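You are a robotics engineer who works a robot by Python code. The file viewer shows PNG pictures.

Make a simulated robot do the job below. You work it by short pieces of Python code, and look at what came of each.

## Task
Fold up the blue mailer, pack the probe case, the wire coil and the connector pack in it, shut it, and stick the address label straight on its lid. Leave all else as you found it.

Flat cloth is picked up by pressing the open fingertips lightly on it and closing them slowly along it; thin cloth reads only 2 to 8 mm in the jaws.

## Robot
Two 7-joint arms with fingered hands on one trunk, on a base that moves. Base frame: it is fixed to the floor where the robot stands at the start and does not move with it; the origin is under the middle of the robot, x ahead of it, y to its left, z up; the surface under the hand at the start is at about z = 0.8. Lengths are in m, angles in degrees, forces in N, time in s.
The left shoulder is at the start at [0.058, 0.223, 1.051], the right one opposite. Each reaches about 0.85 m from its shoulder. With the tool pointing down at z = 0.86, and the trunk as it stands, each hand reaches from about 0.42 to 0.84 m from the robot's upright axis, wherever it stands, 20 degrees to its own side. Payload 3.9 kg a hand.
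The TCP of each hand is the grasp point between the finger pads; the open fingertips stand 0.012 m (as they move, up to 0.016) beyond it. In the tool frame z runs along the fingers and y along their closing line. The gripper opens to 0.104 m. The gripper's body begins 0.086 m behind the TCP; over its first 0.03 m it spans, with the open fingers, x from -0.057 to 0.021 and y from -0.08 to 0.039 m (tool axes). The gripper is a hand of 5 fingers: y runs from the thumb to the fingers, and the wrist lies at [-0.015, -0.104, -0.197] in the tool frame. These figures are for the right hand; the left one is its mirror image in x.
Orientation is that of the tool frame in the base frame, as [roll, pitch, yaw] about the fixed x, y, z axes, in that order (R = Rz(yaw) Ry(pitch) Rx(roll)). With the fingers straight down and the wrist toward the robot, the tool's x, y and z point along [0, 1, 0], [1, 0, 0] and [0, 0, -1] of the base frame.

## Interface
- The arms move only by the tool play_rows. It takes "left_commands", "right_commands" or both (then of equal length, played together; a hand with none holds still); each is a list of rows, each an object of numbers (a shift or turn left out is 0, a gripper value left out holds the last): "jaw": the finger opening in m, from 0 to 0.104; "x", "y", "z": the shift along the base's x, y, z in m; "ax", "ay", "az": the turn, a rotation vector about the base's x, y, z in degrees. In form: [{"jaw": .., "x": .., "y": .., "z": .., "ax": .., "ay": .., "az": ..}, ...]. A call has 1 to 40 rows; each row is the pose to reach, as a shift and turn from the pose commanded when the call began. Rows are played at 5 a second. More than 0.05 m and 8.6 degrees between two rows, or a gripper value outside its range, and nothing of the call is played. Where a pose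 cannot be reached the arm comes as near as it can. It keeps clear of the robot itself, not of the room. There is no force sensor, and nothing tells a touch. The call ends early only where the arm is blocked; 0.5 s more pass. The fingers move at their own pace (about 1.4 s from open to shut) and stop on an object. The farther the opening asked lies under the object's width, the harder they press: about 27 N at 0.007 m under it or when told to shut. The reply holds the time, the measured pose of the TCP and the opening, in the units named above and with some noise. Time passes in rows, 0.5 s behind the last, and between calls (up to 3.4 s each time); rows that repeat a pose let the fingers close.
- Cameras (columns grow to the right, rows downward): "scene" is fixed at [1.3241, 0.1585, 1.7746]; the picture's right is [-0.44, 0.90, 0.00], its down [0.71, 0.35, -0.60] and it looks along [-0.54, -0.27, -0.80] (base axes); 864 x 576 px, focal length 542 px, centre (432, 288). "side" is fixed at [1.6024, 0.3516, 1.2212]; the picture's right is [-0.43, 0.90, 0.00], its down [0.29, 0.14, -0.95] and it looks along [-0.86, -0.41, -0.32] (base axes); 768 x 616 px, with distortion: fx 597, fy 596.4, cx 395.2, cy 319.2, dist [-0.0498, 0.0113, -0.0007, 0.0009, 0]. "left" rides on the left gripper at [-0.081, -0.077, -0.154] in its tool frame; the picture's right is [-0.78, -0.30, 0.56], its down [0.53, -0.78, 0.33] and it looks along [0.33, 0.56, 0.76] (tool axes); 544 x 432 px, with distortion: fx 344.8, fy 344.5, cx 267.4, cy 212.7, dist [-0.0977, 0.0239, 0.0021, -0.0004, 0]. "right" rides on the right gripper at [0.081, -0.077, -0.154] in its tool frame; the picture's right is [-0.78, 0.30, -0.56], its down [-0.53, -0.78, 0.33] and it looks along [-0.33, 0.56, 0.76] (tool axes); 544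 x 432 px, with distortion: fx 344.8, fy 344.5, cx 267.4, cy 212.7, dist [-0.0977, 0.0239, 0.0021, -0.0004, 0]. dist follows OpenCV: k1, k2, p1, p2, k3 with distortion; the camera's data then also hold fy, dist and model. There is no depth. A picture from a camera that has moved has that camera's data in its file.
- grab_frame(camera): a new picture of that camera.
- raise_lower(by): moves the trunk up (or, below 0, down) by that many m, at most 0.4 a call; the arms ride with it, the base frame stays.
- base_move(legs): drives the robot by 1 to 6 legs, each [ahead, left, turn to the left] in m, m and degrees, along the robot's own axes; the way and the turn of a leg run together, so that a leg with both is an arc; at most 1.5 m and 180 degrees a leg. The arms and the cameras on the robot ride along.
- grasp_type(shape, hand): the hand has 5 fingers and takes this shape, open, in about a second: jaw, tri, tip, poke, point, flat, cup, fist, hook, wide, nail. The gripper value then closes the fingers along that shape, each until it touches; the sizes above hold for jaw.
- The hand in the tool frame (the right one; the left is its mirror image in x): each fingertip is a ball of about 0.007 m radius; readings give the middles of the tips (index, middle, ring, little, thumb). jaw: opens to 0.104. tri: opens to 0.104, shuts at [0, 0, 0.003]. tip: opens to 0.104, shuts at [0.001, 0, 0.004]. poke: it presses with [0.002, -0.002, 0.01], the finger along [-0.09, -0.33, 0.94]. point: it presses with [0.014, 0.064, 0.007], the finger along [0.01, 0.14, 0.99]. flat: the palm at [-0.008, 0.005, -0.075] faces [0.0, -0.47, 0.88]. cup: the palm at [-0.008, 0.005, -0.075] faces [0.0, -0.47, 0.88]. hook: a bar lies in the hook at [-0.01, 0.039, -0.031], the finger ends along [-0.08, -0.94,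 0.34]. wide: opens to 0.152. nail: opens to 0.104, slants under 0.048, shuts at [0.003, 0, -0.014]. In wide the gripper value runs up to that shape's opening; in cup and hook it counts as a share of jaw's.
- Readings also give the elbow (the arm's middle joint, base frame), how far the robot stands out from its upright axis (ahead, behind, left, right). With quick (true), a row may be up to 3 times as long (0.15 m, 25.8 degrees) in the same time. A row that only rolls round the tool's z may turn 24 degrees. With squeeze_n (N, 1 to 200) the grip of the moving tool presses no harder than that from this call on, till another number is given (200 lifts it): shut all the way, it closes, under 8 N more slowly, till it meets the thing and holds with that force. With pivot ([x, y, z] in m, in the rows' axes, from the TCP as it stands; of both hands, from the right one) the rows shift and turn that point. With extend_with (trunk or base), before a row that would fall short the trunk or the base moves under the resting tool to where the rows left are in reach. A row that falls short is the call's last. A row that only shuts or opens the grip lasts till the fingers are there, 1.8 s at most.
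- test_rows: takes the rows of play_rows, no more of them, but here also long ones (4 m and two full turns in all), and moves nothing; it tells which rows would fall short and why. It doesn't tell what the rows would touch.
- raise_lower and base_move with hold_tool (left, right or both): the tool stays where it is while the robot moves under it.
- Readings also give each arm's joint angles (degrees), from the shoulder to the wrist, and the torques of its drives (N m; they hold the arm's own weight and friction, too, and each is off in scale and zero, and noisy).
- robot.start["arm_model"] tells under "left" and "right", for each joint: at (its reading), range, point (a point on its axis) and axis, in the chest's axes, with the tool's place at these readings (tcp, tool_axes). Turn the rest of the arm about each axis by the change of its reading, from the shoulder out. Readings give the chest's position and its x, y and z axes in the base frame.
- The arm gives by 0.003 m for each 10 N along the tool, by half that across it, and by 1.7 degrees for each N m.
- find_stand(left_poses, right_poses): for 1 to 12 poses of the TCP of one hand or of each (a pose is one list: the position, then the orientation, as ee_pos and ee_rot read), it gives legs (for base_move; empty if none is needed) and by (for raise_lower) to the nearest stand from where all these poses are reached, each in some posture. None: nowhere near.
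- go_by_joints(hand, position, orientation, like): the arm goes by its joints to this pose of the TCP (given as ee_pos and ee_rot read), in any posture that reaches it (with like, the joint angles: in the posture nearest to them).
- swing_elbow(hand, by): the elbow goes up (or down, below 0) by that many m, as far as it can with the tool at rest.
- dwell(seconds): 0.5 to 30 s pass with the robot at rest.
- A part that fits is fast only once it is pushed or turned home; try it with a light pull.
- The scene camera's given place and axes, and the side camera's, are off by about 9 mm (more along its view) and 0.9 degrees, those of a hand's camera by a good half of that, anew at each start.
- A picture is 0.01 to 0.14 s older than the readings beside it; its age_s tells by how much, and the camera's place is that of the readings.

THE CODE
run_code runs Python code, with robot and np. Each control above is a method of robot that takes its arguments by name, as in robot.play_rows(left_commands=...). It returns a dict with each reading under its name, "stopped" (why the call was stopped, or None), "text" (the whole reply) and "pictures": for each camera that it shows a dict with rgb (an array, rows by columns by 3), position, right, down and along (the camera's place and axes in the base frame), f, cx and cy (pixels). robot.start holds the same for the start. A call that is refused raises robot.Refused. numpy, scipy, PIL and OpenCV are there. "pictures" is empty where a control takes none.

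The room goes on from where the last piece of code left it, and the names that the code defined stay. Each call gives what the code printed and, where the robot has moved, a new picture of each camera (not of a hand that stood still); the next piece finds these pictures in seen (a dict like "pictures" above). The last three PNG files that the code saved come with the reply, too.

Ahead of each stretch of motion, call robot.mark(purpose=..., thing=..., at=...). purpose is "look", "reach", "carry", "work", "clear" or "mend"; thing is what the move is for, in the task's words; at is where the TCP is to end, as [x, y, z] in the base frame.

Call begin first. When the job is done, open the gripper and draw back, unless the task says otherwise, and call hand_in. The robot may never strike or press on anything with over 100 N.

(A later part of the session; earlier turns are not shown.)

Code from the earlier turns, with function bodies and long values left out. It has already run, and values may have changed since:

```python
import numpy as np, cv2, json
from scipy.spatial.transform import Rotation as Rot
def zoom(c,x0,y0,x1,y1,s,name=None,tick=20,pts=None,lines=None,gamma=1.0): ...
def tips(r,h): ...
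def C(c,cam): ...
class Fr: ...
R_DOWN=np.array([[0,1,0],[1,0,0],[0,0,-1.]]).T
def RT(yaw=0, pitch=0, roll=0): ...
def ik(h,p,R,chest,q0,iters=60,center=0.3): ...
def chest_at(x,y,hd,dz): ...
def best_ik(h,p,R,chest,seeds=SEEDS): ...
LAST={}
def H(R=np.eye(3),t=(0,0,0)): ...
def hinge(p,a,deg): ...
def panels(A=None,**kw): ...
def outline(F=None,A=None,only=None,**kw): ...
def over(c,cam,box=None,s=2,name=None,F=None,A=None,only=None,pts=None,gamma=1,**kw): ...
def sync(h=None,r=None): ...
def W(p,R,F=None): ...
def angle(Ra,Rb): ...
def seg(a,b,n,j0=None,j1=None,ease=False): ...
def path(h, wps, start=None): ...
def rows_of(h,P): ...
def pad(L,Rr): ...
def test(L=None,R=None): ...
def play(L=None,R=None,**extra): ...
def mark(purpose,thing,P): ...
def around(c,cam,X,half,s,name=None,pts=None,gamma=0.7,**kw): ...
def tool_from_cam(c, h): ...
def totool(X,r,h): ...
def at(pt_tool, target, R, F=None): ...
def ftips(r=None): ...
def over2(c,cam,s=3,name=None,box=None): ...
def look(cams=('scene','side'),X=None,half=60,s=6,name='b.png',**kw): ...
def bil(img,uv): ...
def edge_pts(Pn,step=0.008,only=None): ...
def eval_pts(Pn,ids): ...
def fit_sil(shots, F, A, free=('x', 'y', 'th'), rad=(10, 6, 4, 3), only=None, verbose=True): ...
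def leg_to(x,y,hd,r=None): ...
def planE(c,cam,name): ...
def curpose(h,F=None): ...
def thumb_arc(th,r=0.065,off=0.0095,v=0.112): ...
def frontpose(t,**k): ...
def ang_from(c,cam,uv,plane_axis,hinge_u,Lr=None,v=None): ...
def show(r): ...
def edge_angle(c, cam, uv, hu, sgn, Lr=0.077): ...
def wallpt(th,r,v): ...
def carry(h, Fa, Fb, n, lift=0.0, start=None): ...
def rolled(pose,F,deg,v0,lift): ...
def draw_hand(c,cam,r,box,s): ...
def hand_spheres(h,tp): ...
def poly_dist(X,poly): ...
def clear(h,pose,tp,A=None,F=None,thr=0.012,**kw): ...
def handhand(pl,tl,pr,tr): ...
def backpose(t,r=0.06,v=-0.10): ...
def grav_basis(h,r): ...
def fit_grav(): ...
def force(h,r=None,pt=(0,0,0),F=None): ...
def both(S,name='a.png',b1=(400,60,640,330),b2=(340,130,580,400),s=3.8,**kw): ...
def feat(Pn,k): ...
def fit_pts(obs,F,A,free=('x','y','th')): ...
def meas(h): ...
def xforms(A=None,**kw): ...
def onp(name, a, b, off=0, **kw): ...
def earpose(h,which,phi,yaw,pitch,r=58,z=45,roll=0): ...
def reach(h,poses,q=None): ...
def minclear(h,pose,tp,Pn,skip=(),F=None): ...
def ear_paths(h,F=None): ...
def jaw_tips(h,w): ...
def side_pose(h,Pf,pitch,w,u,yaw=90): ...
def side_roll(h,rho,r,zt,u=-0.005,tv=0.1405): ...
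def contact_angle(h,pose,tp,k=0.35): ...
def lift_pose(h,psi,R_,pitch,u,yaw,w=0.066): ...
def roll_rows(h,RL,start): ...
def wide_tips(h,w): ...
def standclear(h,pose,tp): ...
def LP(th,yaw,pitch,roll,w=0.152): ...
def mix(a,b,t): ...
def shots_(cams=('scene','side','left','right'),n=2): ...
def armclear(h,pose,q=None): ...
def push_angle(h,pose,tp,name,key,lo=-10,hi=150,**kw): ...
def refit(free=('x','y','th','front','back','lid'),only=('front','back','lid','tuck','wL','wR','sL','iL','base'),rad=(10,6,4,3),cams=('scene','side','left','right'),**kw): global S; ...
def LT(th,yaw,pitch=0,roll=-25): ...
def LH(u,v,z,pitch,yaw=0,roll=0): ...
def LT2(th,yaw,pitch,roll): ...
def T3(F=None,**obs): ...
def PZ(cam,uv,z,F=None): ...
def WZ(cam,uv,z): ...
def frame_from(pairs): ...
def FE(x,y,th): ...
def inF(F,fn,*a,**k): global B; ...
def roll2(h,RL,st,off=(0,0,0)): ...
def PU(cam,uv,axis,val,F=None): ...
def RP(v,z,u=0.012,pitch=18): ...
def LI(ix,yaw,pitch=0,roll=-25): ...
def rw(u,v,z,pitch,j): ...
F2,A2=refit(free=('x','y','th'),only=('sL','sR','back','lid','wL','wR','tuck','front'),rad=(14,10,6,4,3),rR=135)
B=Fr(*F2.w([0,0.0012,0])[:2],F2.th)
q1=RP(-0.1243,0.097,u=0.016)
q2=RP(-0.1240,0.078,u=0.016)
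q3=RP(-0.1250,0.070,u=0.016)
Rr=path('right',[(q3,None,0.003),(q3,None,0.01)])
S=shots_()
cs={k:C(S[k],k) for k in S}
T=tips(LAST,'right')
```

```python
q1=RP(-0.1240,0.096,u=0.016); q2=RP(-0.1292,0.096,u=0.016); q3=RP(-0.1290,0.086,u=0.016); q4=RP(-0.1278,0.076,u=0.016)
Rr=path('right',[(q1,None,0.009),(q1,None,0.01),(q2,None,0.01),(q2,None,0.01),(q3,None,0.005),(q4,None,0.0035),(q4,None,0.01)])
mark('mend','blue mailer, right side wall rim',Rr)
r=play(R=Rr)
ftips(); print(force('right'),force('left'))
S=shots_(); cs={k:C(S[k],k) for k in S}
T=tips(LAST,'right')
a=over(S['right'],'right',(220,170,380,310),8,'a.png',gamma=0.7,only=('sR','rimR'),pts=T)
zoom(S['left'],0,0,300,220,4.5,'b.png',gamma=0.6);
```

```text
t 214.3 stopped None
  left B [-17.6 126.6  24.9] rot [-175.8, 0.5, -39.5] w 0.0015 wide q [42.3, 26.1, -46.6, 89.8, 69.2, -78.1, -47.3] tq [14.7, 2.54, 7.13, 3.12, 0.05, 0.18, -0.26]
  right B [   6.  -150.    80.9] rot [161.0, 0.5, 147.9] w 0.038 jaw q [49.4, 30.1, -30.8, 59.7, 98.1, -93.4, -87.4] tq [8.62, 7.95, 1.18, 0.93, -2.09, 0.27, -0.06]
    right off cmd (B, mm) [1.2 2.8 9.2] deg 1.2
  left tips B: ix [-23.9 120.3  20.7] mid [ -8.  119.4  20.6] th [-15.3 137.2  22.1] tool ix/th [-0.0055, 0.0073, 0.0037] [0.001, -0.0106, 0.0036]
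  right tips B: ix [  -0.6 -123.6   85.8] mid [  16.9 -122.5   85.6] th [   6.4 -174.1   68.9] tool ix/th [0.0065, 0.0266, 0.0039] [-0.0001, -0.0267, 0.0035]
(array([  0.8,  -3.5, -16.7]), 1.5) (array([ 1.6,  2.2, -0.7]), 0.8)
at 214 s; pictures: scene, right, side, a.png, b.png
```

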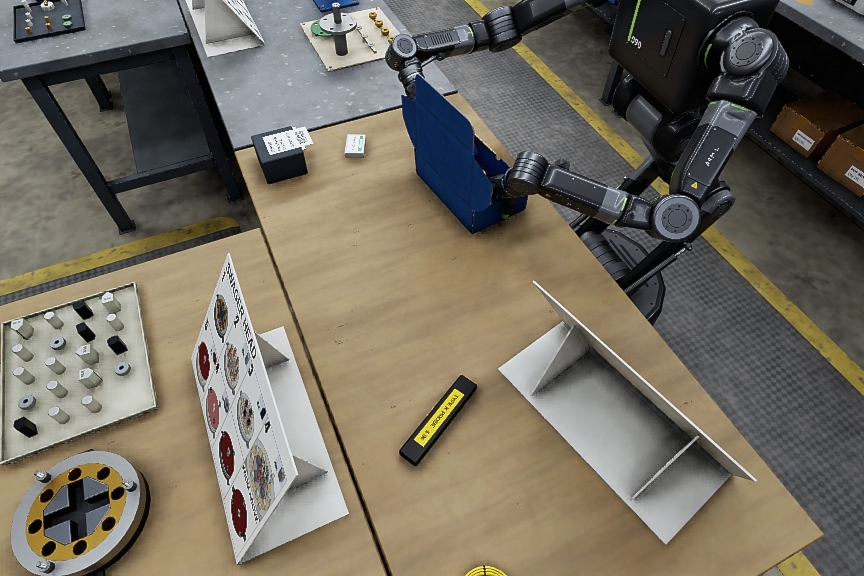

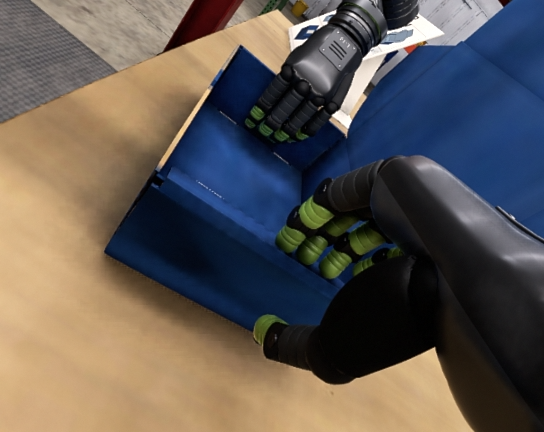

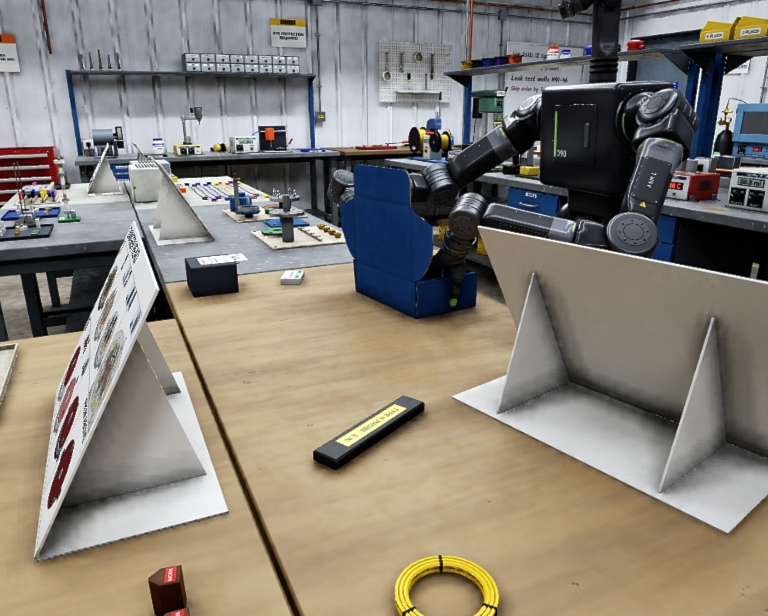

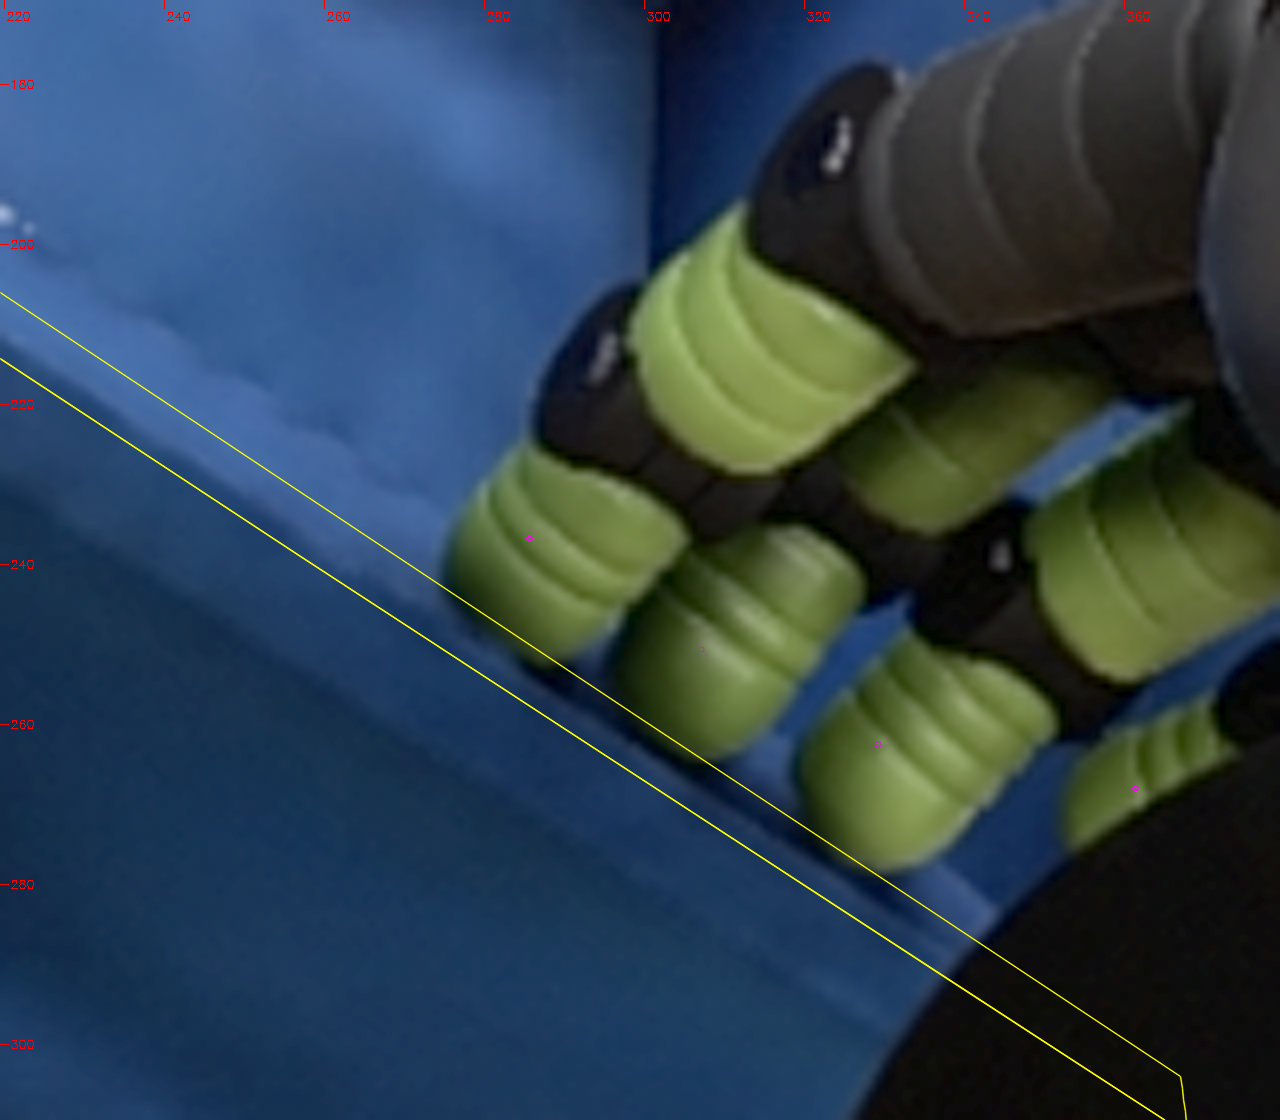

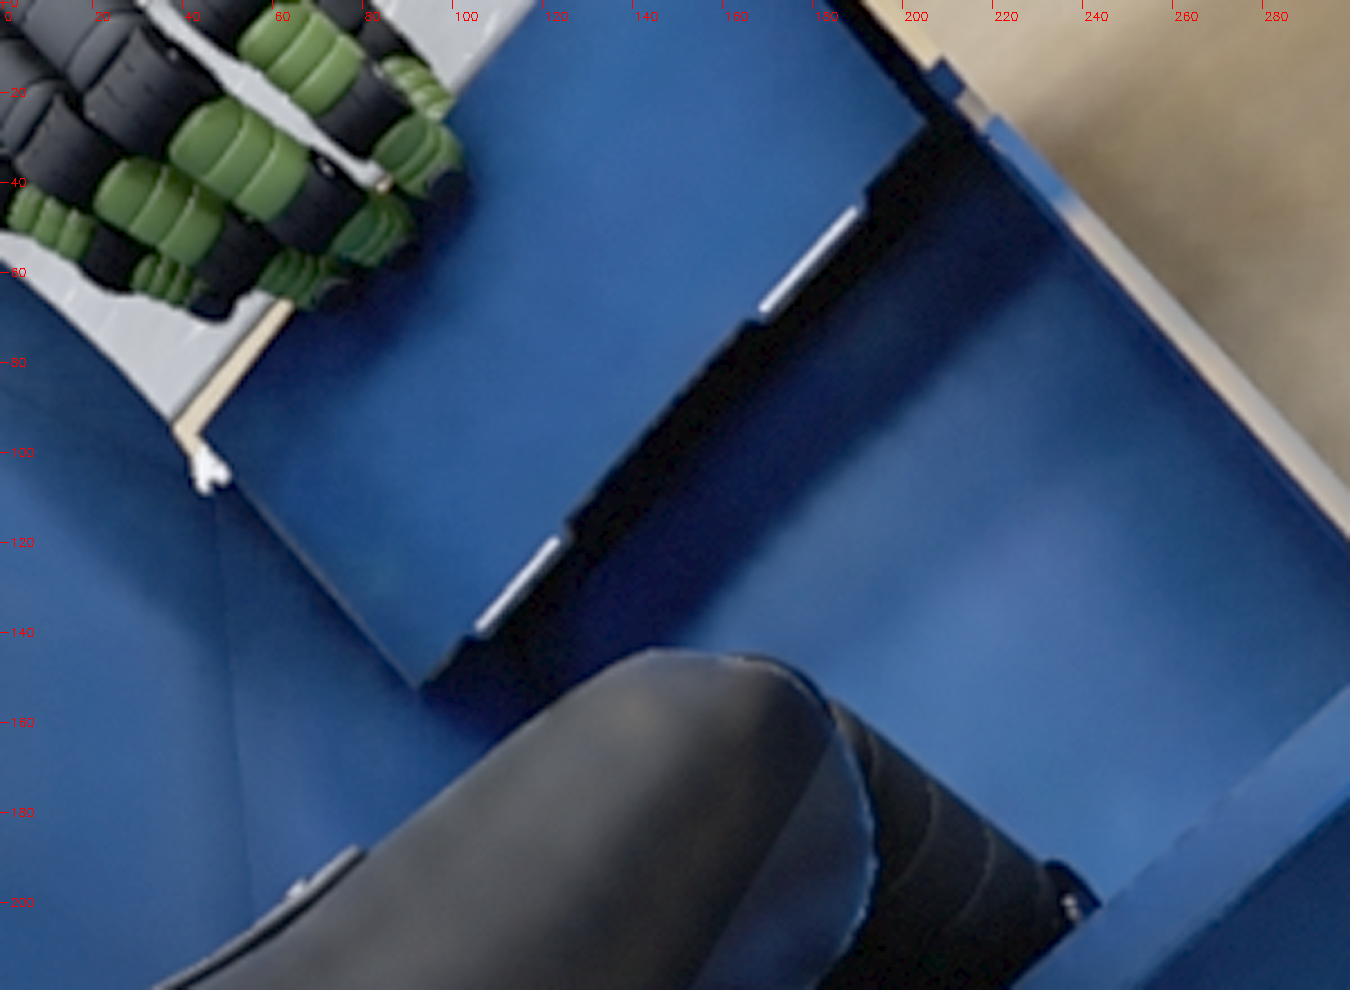

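```python
over(S['right'],'right',(90,130,230,270),9,'a.png',gamma=0.55,only=('sR','front'))
zoom(S['right'],130,150,200,210,18,'b.png',gamma=0.55,tick=10);
```

```text
at 214 s; pictures: a.png, b.png
```

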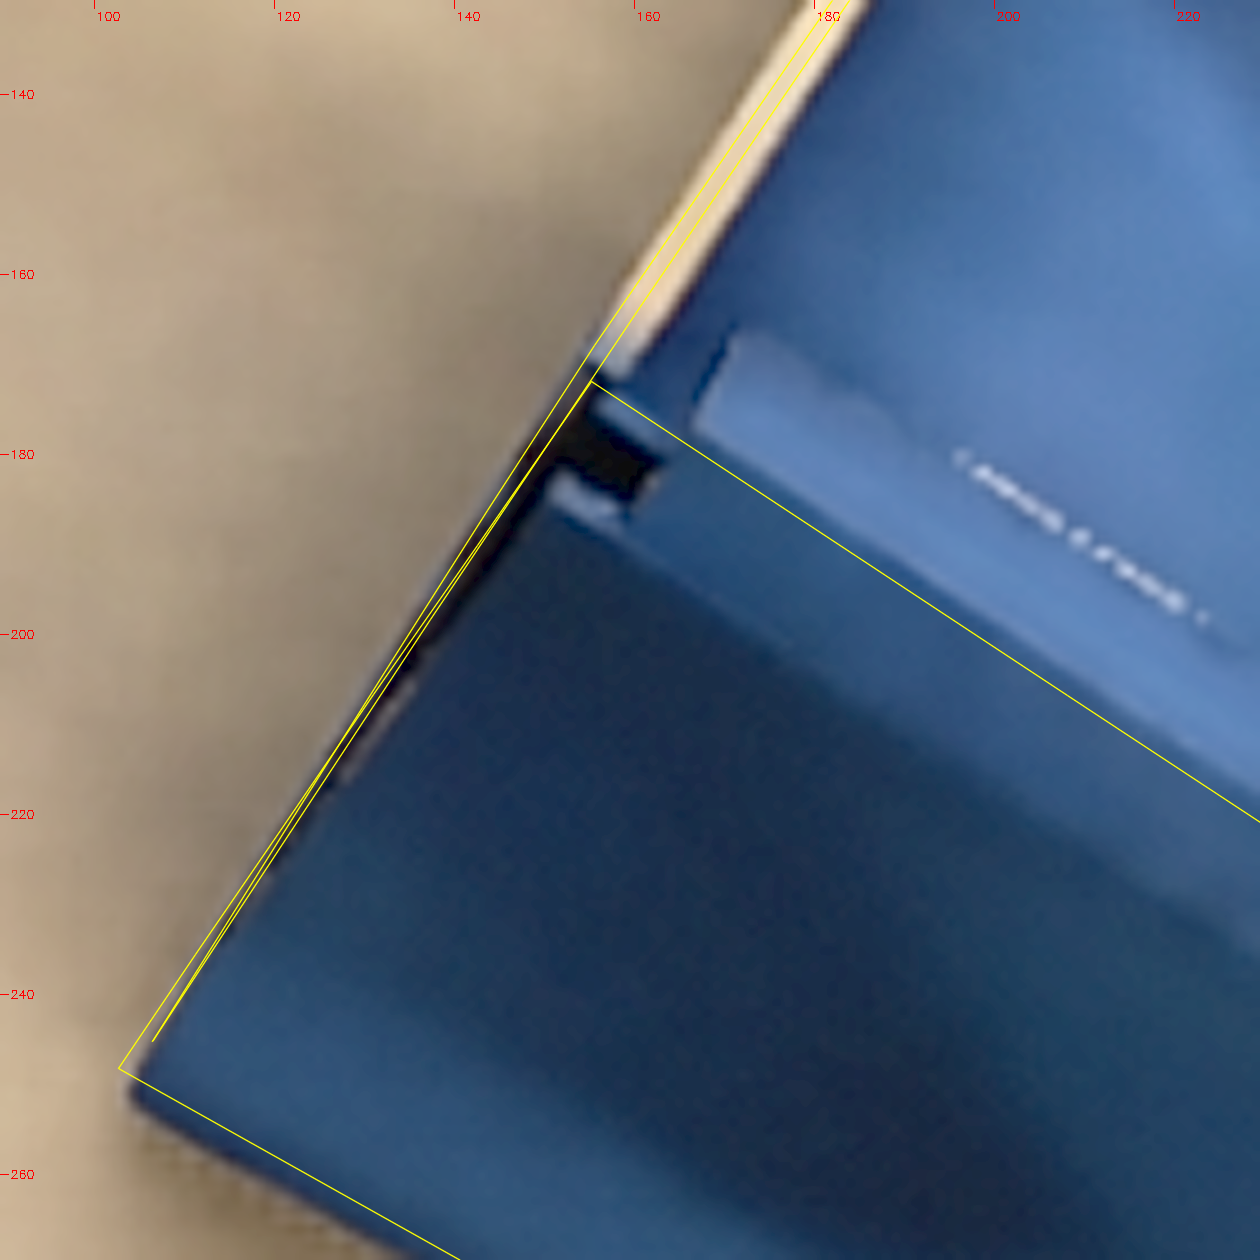

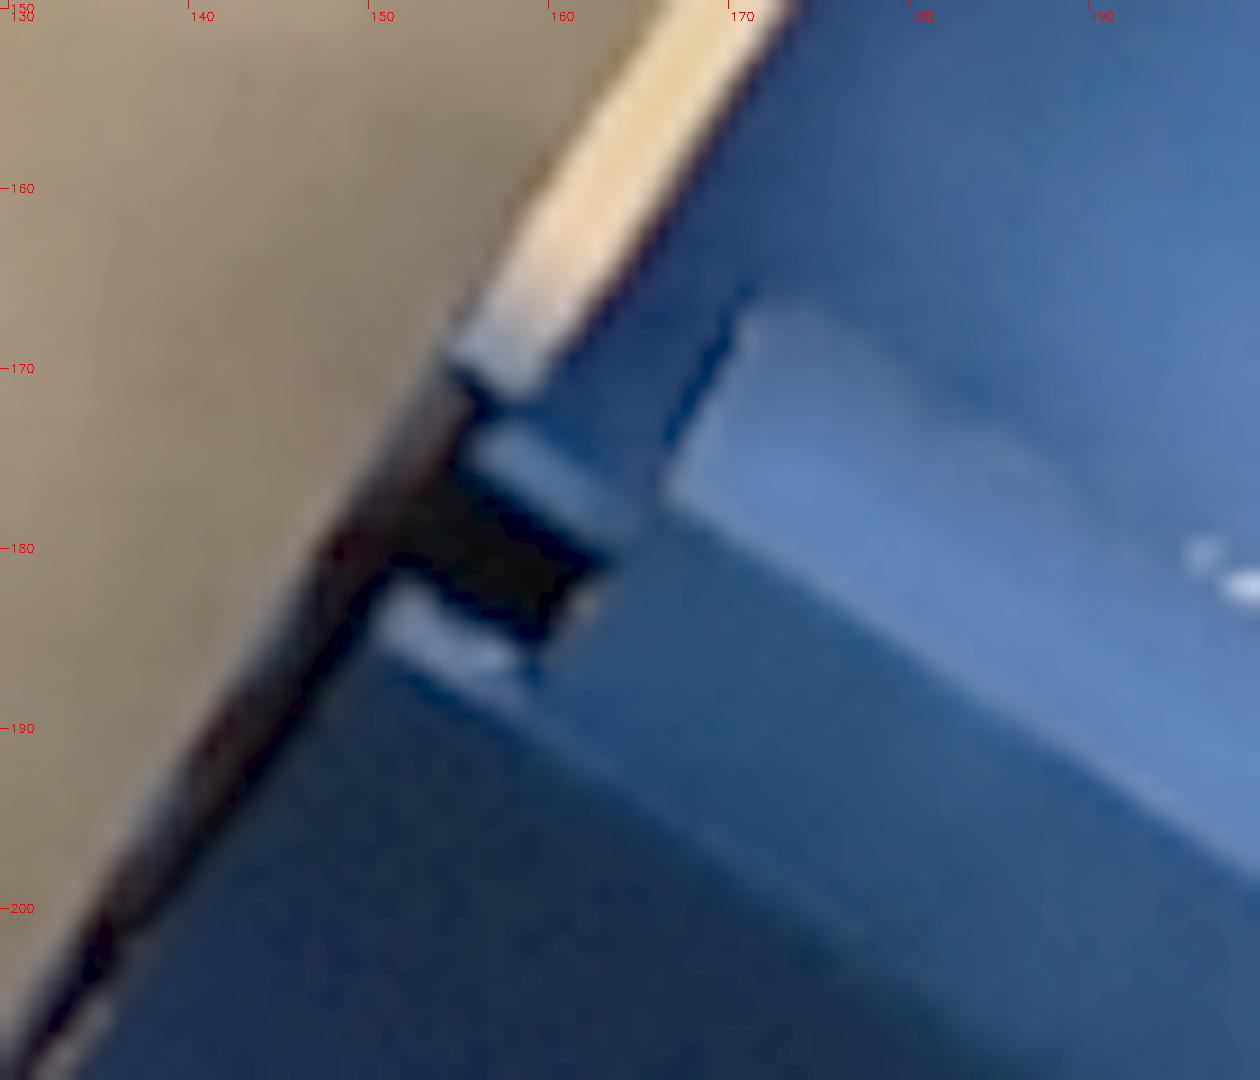

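```python
q1=RP(-0.1265,0.098,u=0.016); q2=RP(-0.1445,0.096,u=0.016); q3=RP(-0.1445,0.0885,u=0.016); q4=RP(-0.1365,0.0865,u=0.016); q5=RP(-0.1330,0.079,u=0.016)
Rr=path('right',[(q1,None,0.011),(q1,None,0.01),(q2,None,0.01),(q3,None,0.008),(q3,None,0.01),(q4,None,0.004),(q5,None,0.004),(q5,None,0.01)])
mark('mend','blue mailer, right side wall rim',Rr)
r=play(R=Rr)
ftips(); print(force('right'),force('left'))
S=shots_(); cs={k:C(S[k],k) for k in S}
T=tips(LAST,'right')
a=over(S['right'],'right',(90,140,380,330),5,'a.png',gamma=0.6,only=('sR','rimR'),pts=T)
zoom(S['left'],0,0,300,220,4.5,'b.png',gamma=0.6);
```

```text
t 217.7 stopped None
  left B [-17.4 126.7  24.8] rot [-175.6, 0.2, -39.6] w 0.0013 wide q [42.1, 26.4, -46.7, 90.2, 68.9, -78.0, -47.3] tq [14.8, -0.79, 7.01, 5.04, 1.03, 0.79, -0.19]
  right B [   6.5 -157.2   82.2] rot [161.5, 0.2, 148.1] w 0.0366 jaw q [49.8, 30.2, -30.4, 59.1, 97.5, -94.6, -87.5] tq [9.03, 1.06, 1.04, 3.33, -0.45, 0.71, -0.14]
    right off cmd (B, mm) [1.6 0.8 7.5] deg 0.7
  left tips B: ix [-23.7 120.5  20.6] mid [ -7.  120.4  20.8] th [-15.5 139.1  21.3] tool ix/th [-0.0055, 0.0073, 0.0037] [0.0003, -0.0122, 0.0044]
  right tips B: ix [   1.2 -133.2   87. ] mid [  16.3 -133.4   87.2] th [   6.8 -181.4   70.4] tool ix/th [0.005, 0.0243, 0.0031] [-0.0001, -0.0267, 0.0035]
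(array([  2.2,   6.8, -16. ]), 1.3) (array([-0.1, -2.6,  1.1]), 1.1)
at 218 s; pictures: scene, right, side, a.png, b.png
```

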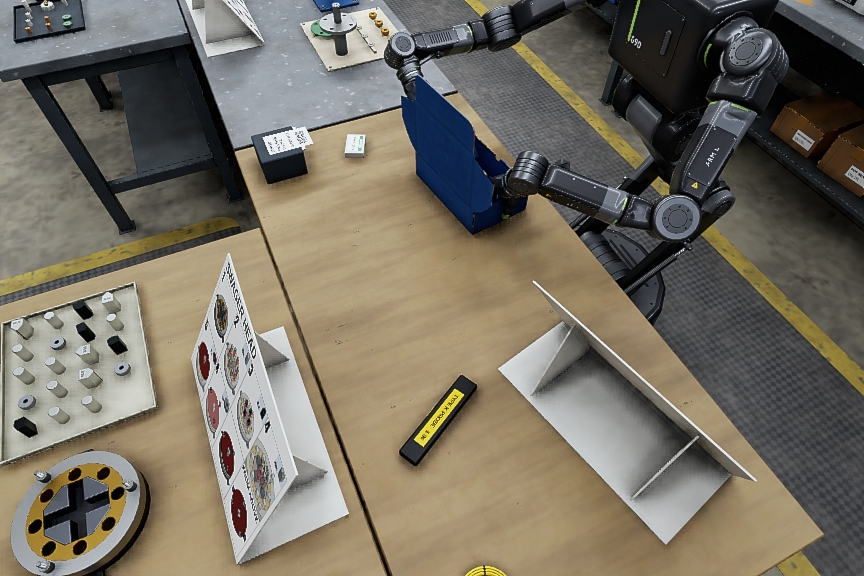

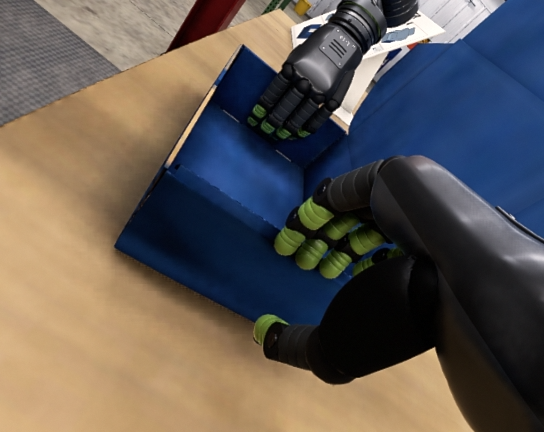

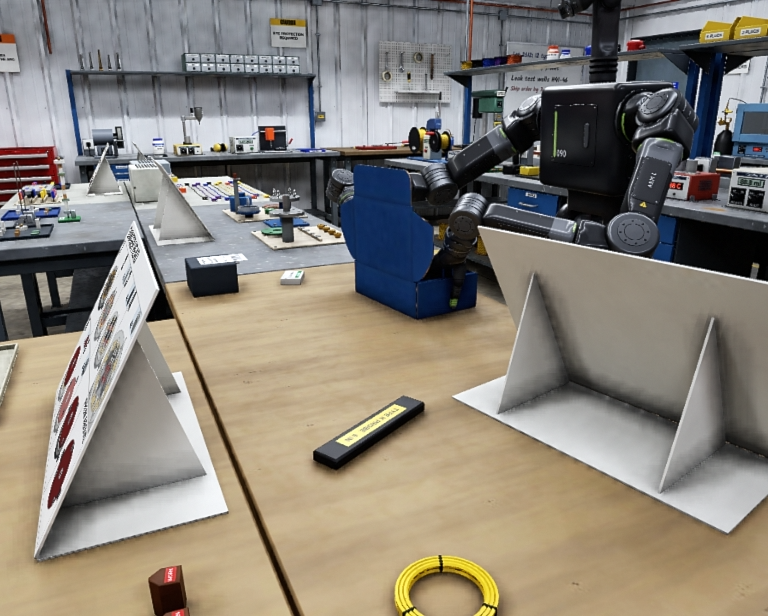

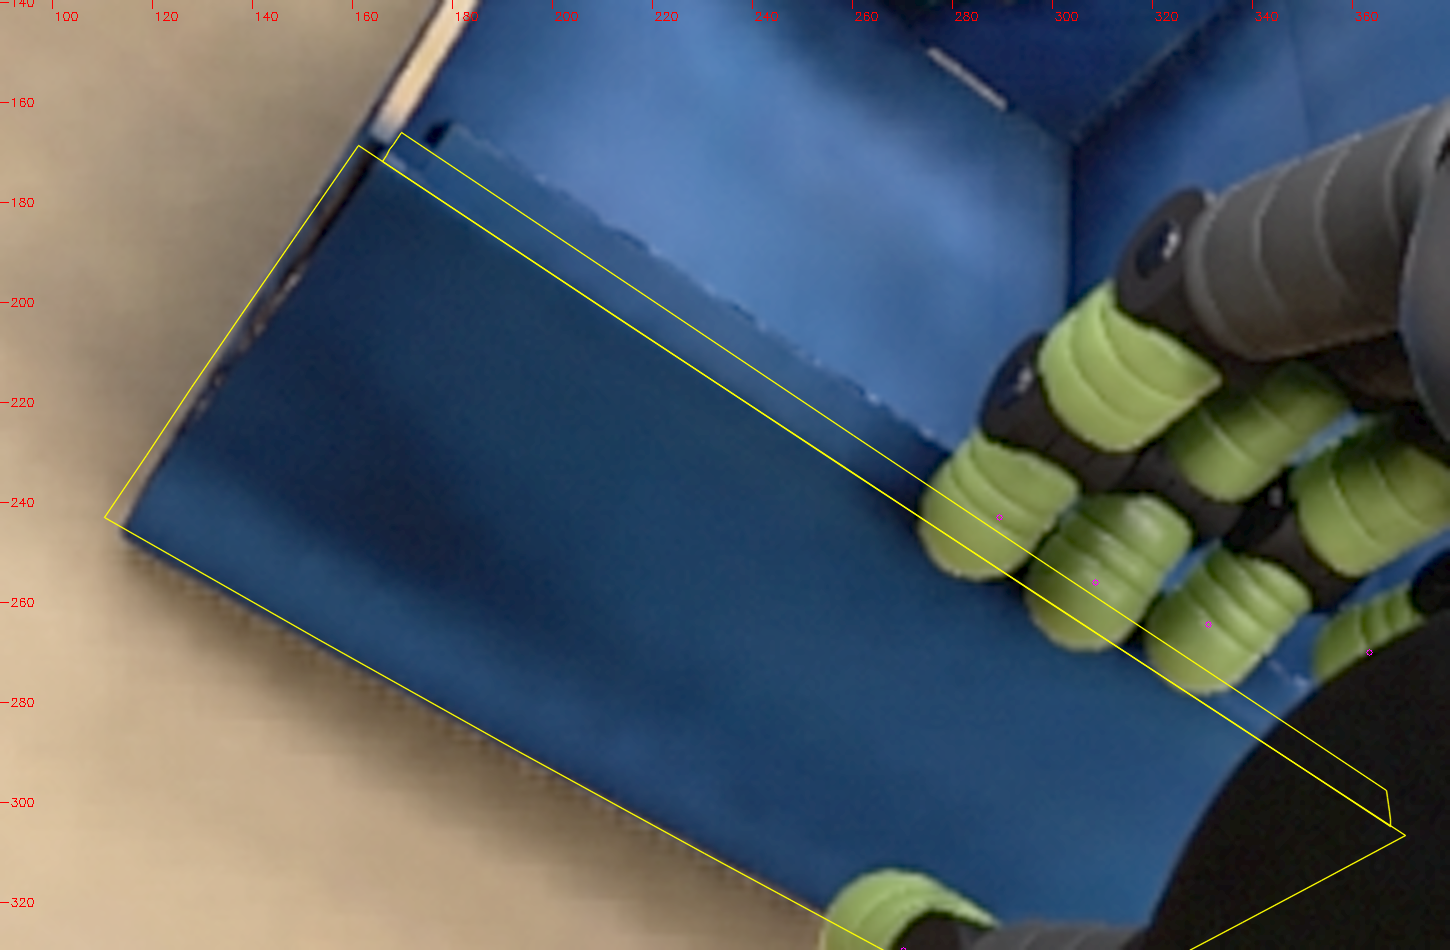

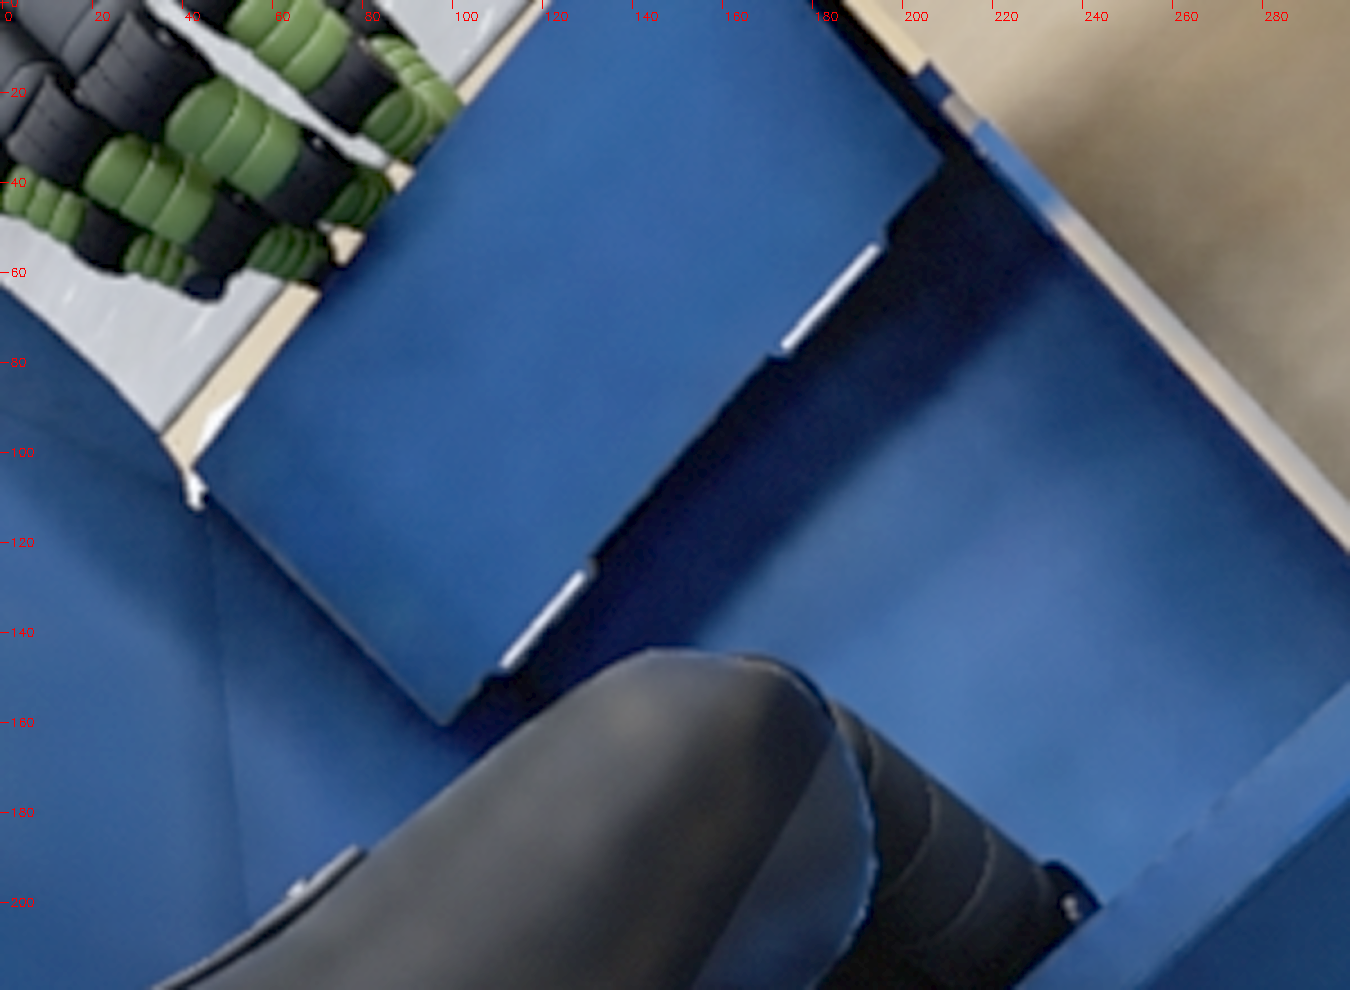

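```python
q1=RP(-0.1315,0.0875,u=0.016); q2=RP(-0.1285,0.0885,u=0.016); q3=RP(-0.1280,0.082,u=0.016); q4=RP(-0.1268,0.074,u=0.016)
Rr=path('right',[(q1,None,0.005),(q2,None,0.002),(q2,None,0.01),(q3,None,0.004),(q4,None,0.003),(q4,None,0.01)])
mark('work','blue mailer, right side wall rim',Rr)
r=play(R=Rr)
ftips(); print(force('right'),force('left'))
S=shots_(); cs={k:C(S[k],k) for k in S}
T=tips(LAST,'right')
a=over(S['right'],'right',(90,140,380,330),5,'a.png',gamma=0.6,only=('sR','rimR'),pts=T)
zoom(S['left'],0,0,300,220,4.5,'b.png',gamma=0.6);
```

```text
t 220.4 stopped None
  left B [-17.6 128.3  23.5] rot [-175.6, 0.4, -39.1] w 0.0012 wide q [42.0, 26.4, -46.6, 89.9, 68.9, -77.9, -47.3] tq [15.98, -2.38, 7.72, 5.91, 1.71, 1.44, -0.2]
  right B [   5.8 -152.9   82.2] rot [160.9, 0.4, 148.0] w 0.0366 jaw q [49.4, 29.8, -29.8, 59.2, 97.5, -94.2, -87.6] tq [5.41, -2.87, -2.05, 3.08, -1.05, 0.81, -0.08]
    right off cmd (B, mm) [ 0.9 -1.1 12.5] deg 1.2
  left tips B: ix [-23.5 122.7  19.9] mid [ -7.1 122.1  19.4] th [-15.6 141.1  20.9] tool ix/th [-0.0052, 0.0065, 0.0031] [0.0005, -0.0128, 0.0036]
  right tips B: ix [   0.5 -130.4   86.1] mid [  16.7 -128.    87.6] th [   6.1 -177.    70.2] tool ix/th [0.0051, 0.0226, 0.0037] [-0.0001, -0.0267, 0.0035]
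(array([  2.2,  12.9, -24.4]), 2.2) (array([-0.1, -5.7,  3.6]), 1.1)
at 220 s; pictures: scene, right, side, a.png, b.png
```

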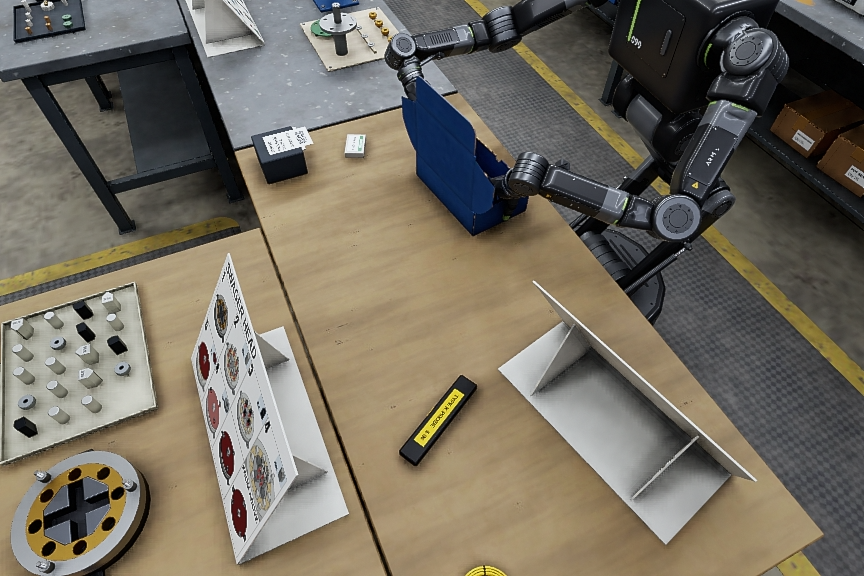

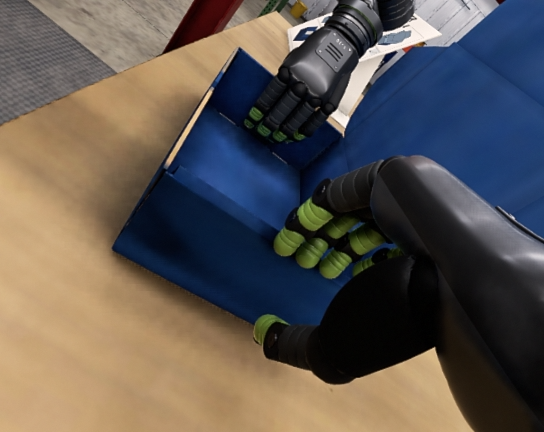

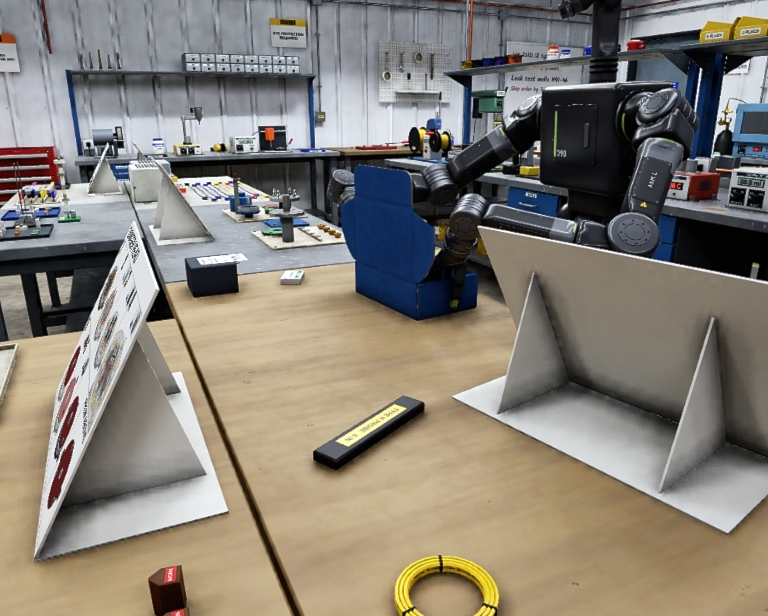

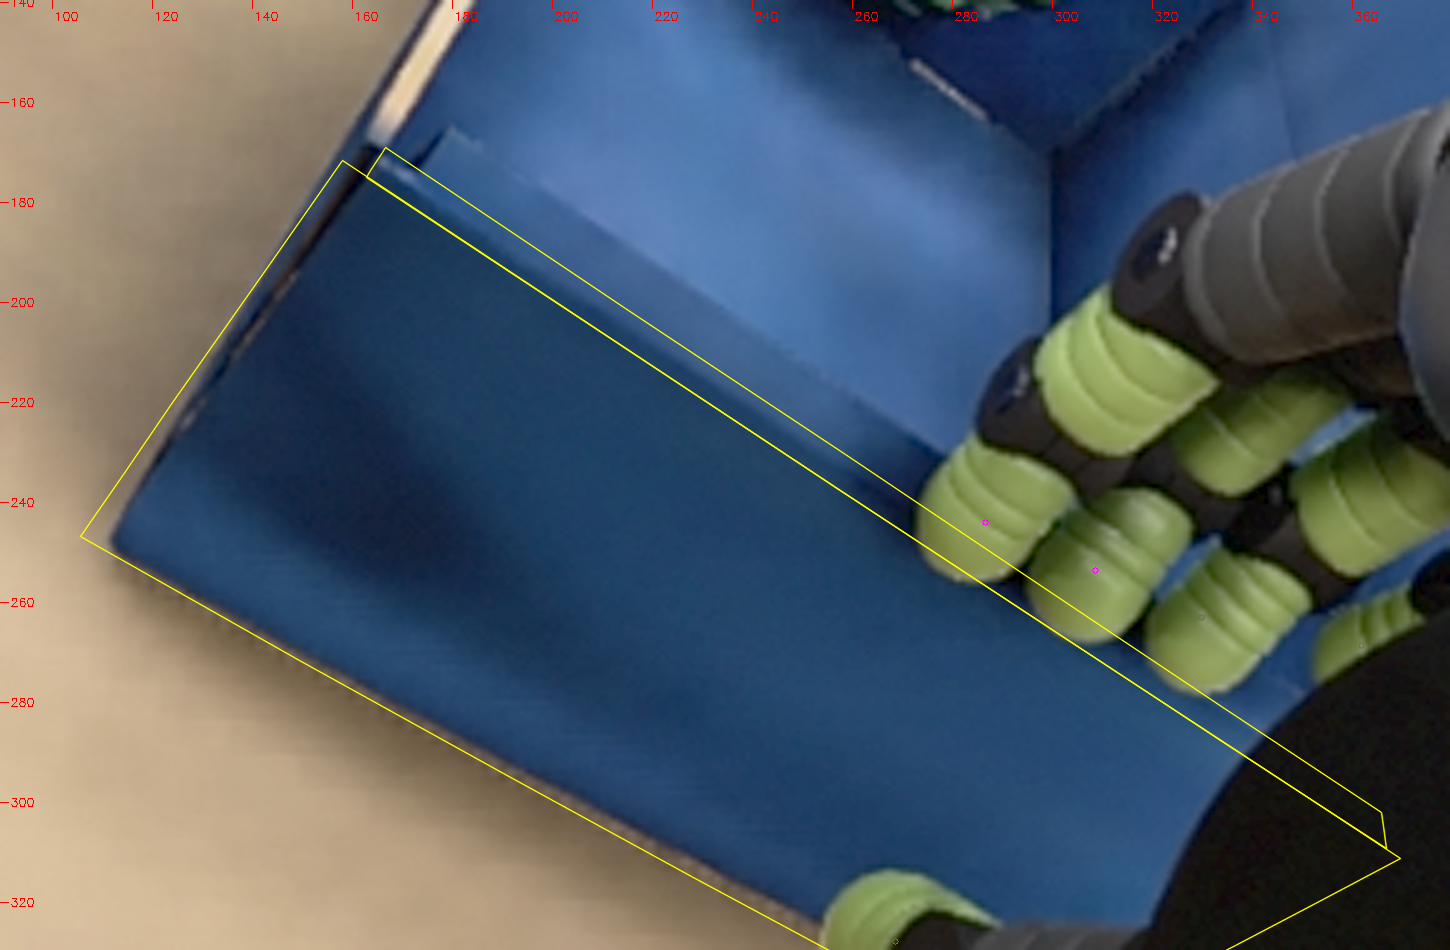

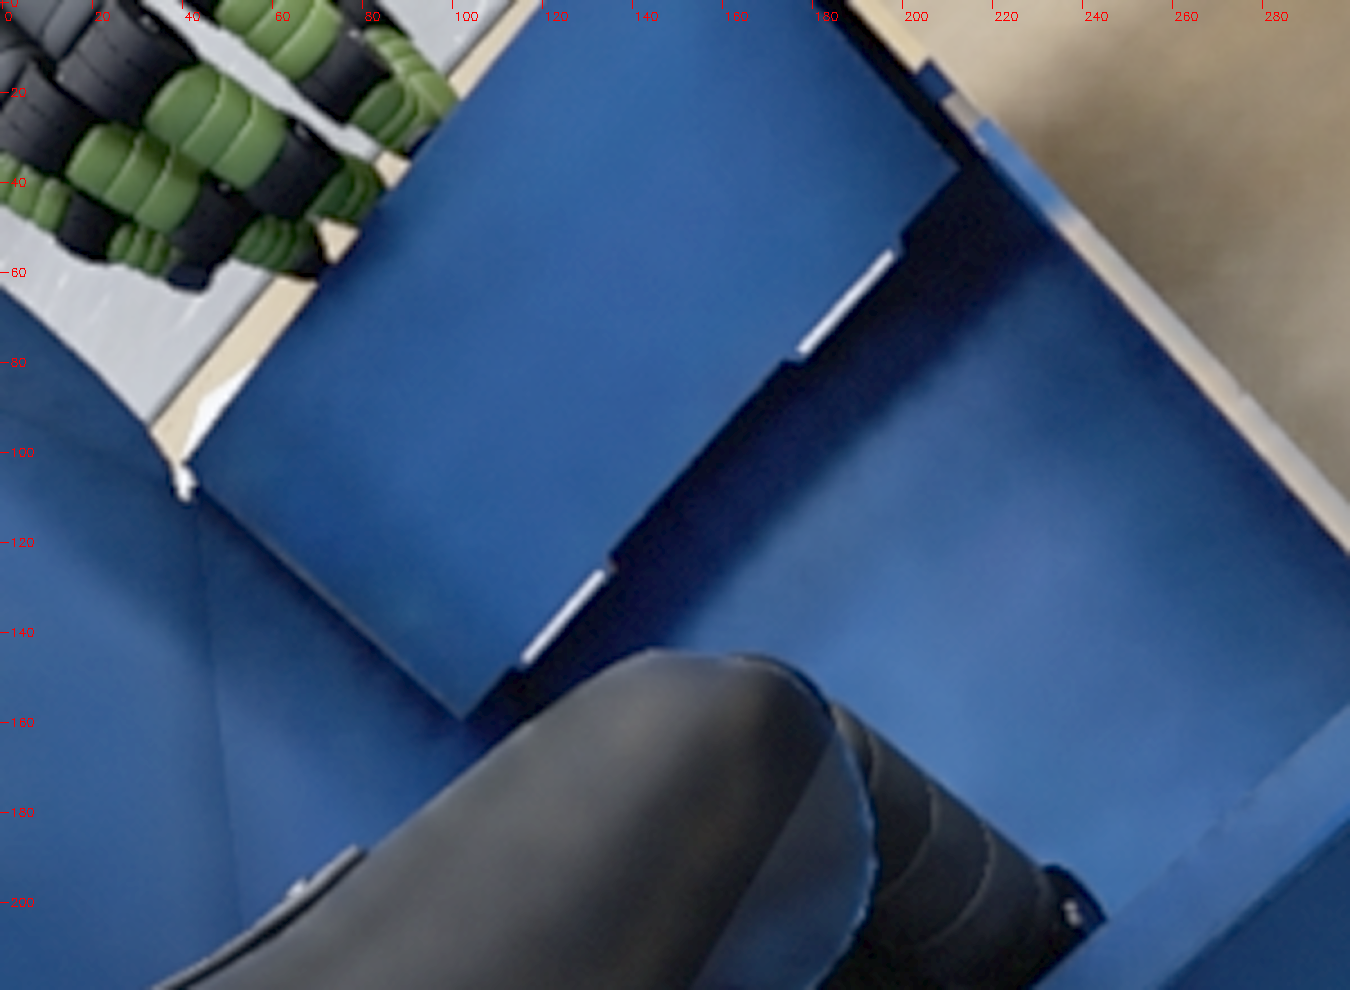

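```python
F2,A2=refit(free=('x','y','th'),only=('sL','sR','back','lid','wL','wR','tuck','front'),rad=(8,6,4,3),rR=143)
cs={k:C(S[k],k) for k in S}
print(B.l(F2.w([0,-0.1315,0])),B.l(F2.w([0,0.1315,0])))
Bold=B; B=F2
pR=meas('right'); tR=np.array(LAST['right_fingertips'])
print(curpose('left')[0], Rot.from_matrix(curpose('left')[1]@R_DOWN.T).as_euler('zxy',degrees=True))
p0=curpose('left')[0]
l1=W([p0[0],p0[1],0.028],curpose('left')[1])
l2=W([-0.018,0.122,0.105],RT(-90,0,0))
l3=W([-0.018,0.07,0.112],RT(-45,0,-8))
l4=W([-0.008,0.01,0.095],RT(-8,0,-20))
l5=LI((36,-45,33),3.5,0,-32)
l6=LI((38,-115,30),3.5,0,-32)
Ll=path('left',[(l1,0.045,0.002),(l1,0.045,0.01),(l2,0.045,0.025),(l2,0.045,0.01),(l3,0.06,0.03,8),(l4,0.07,0.03,8),(l5,0.07,0.02),(l6,0.07,0.01)])
for q in Ll:
    t=jaw_tips('left',q[2]); X=B.l(q[0]+t@q[1].T)*1000
    print(np.round(X[0]),np.round(X[4]),clear('left',q,t,rR=143,thr=0.010),handhand(q,t,pR,tR))
print(reach('left',Ll))
```

```text
fit {'x': np.float64(0.3544), 'y': np.float64(-0.2084), 'th': np.float64(-30.4126)} n 254 med 0.46
E [ 0.1752 -0.0673] 7.9 shift in B [3.9 5.6] 2.0
[ 0.00838815 -0.12577842  0.        ] [-0.00067463  0.13706539  0.        ]
[-0.01685948  0.11795109  0.024     ] [-98.95883497   3.95135744  -0.6224056 ]
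[-27.  90.  20.] [-12. 149.  25.] base:ixT:10 sL:th:5 rimL:th:5 Lmid-Rmid:175
[-27.  90.  22.] [-12. 149.  27.] sL:th:5 rimL:th:5 Lmid-Rmid:174
[-27.  90.  22.] [-12. 149.  27.] sL:th:5 rimL:th:5 Lmid-Rmid:174
[-27.  91.  42.] [-13. 150.  46.] sL:thT:9 Lmid-Rmid:172
[-26.  91.  62.] [-15. 151.  65.]  Lmid-Rmid:172
[-25.  92.  81.] [-16. 152.  83.]  Lmid-Rmid:173
[-24.  93. 101.] [-18. 153. 102.]  Lmid-Rmid:176
[-24.  93. 101.] [-18. 153. 102.]  Lmid-Rmid:176
[-19.  76. 103.] [-23. 151. 103.]  Lmid-Rmid:165
[-14.  68. 104.] [-28. 141. 104.]  Lmid-Rmid:160
[-10.  60. 106.] [-33. 131. 105.]  Lmid-Rmid:155
[ -5.  52. 107.] [-37. 120. 106.]  Lix-Rmid:151
[ -1.  46. 108.] [-42. 109. 108.]  Lix-Rmid:145
[  3.  40. 109.] [-45.  97. 109.]  Lix-Rmid:140
[ 13.  28. 107.] [-50.  84. 106.]  Lix-Rmid:132
[ 19.  19. 104.] [-51.  67. 102.]  Lix-Rmid:125
[ 24.  12. 101.] [-52.  50.  99.]  Lix-Rmid:119
[28.  5. 97.] [-52.  32.  96.]  LixT-Rmid:113
[32. -2. 94.] [-51.  15.  93.]  LixT-Rmid:107
[ 33. -11.  82.] [-50.   3.  80.]  LixT-Rmid:102
[ 34. -20.  70.] [-50.  -9.  68.]  LixT-Rmid:97
[ 35. -28.  58.] [-50. -21.  55.]  LixT-Rmid:94
[ 35. -37.  45.] [-49. -33.  43.]  LixT-Rmid:93
[ 36. -45.  33.] [-49. -45.  31.] base:ringT:8 LixT-RringT:92
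[ 36. -54.  33.] [-48. -54.  30.] base:ringT:8 Lix-RringT:84
[ 37. -63.  32.] [-48. -62.  30.] base:ringT:7 Lpalm-Rmid:77
[ 37. -71.  32.] [-48. -71.  30.] base:ringT:7 iR:thT:3 table:ringT:10 Lpalm-Rmid:68
[ 37. -80.  31.] [-48. -80.  29.] base:ringT:7 iR:thT:-4 table:ringT:10 Lpalm-Rmid:60
[ 37. -89.  31.] [-47. -89.  29.] base:ringT:6 iR:ixT:-8 table:ringT:9 Lpalm-Rmid:51
[ 37. -98.  31.] [-47. -97.  29.] base:ringT:6 iR:th:-9 table:ringT:9 Lpalm-Rmid:43
[  38. -106.   30.] [ -47. -106.   28.] base:ringT:5 iR:th:-10 table:ringT:8 Lpalm-Rmid:34
[  38. -115.   30.] [ -47. -115.   28.] base:ringT:5 efR:thT:4 ebR:ixT:4 sR:thT:7 iR:th:-10 table:ringT:8 Lpalm-Rmid:26
([(0, 40), (0, 42), (0, 44), (0, 45), (0, 46), (0, 46), (0, 44), (0, 44), (0, 42), (0, 40), (0, 38), (0, 37), (0, 36), (0, 35), (0, 35), (0, 35), (0, 36), (0, 37), (0, 38), (0, 40), (0, 42), (0, 40), (0, 38), (0, 36), (0, 34), (0, 32), (0, 31), (0, 29), (0, 28), (0, 26), (0, 25), (0, 24)], array([ 44.,   1., -69.,  81.,   3., -65.,  98.]))
at 220 s; pictures: none, as the robot has not moved
```

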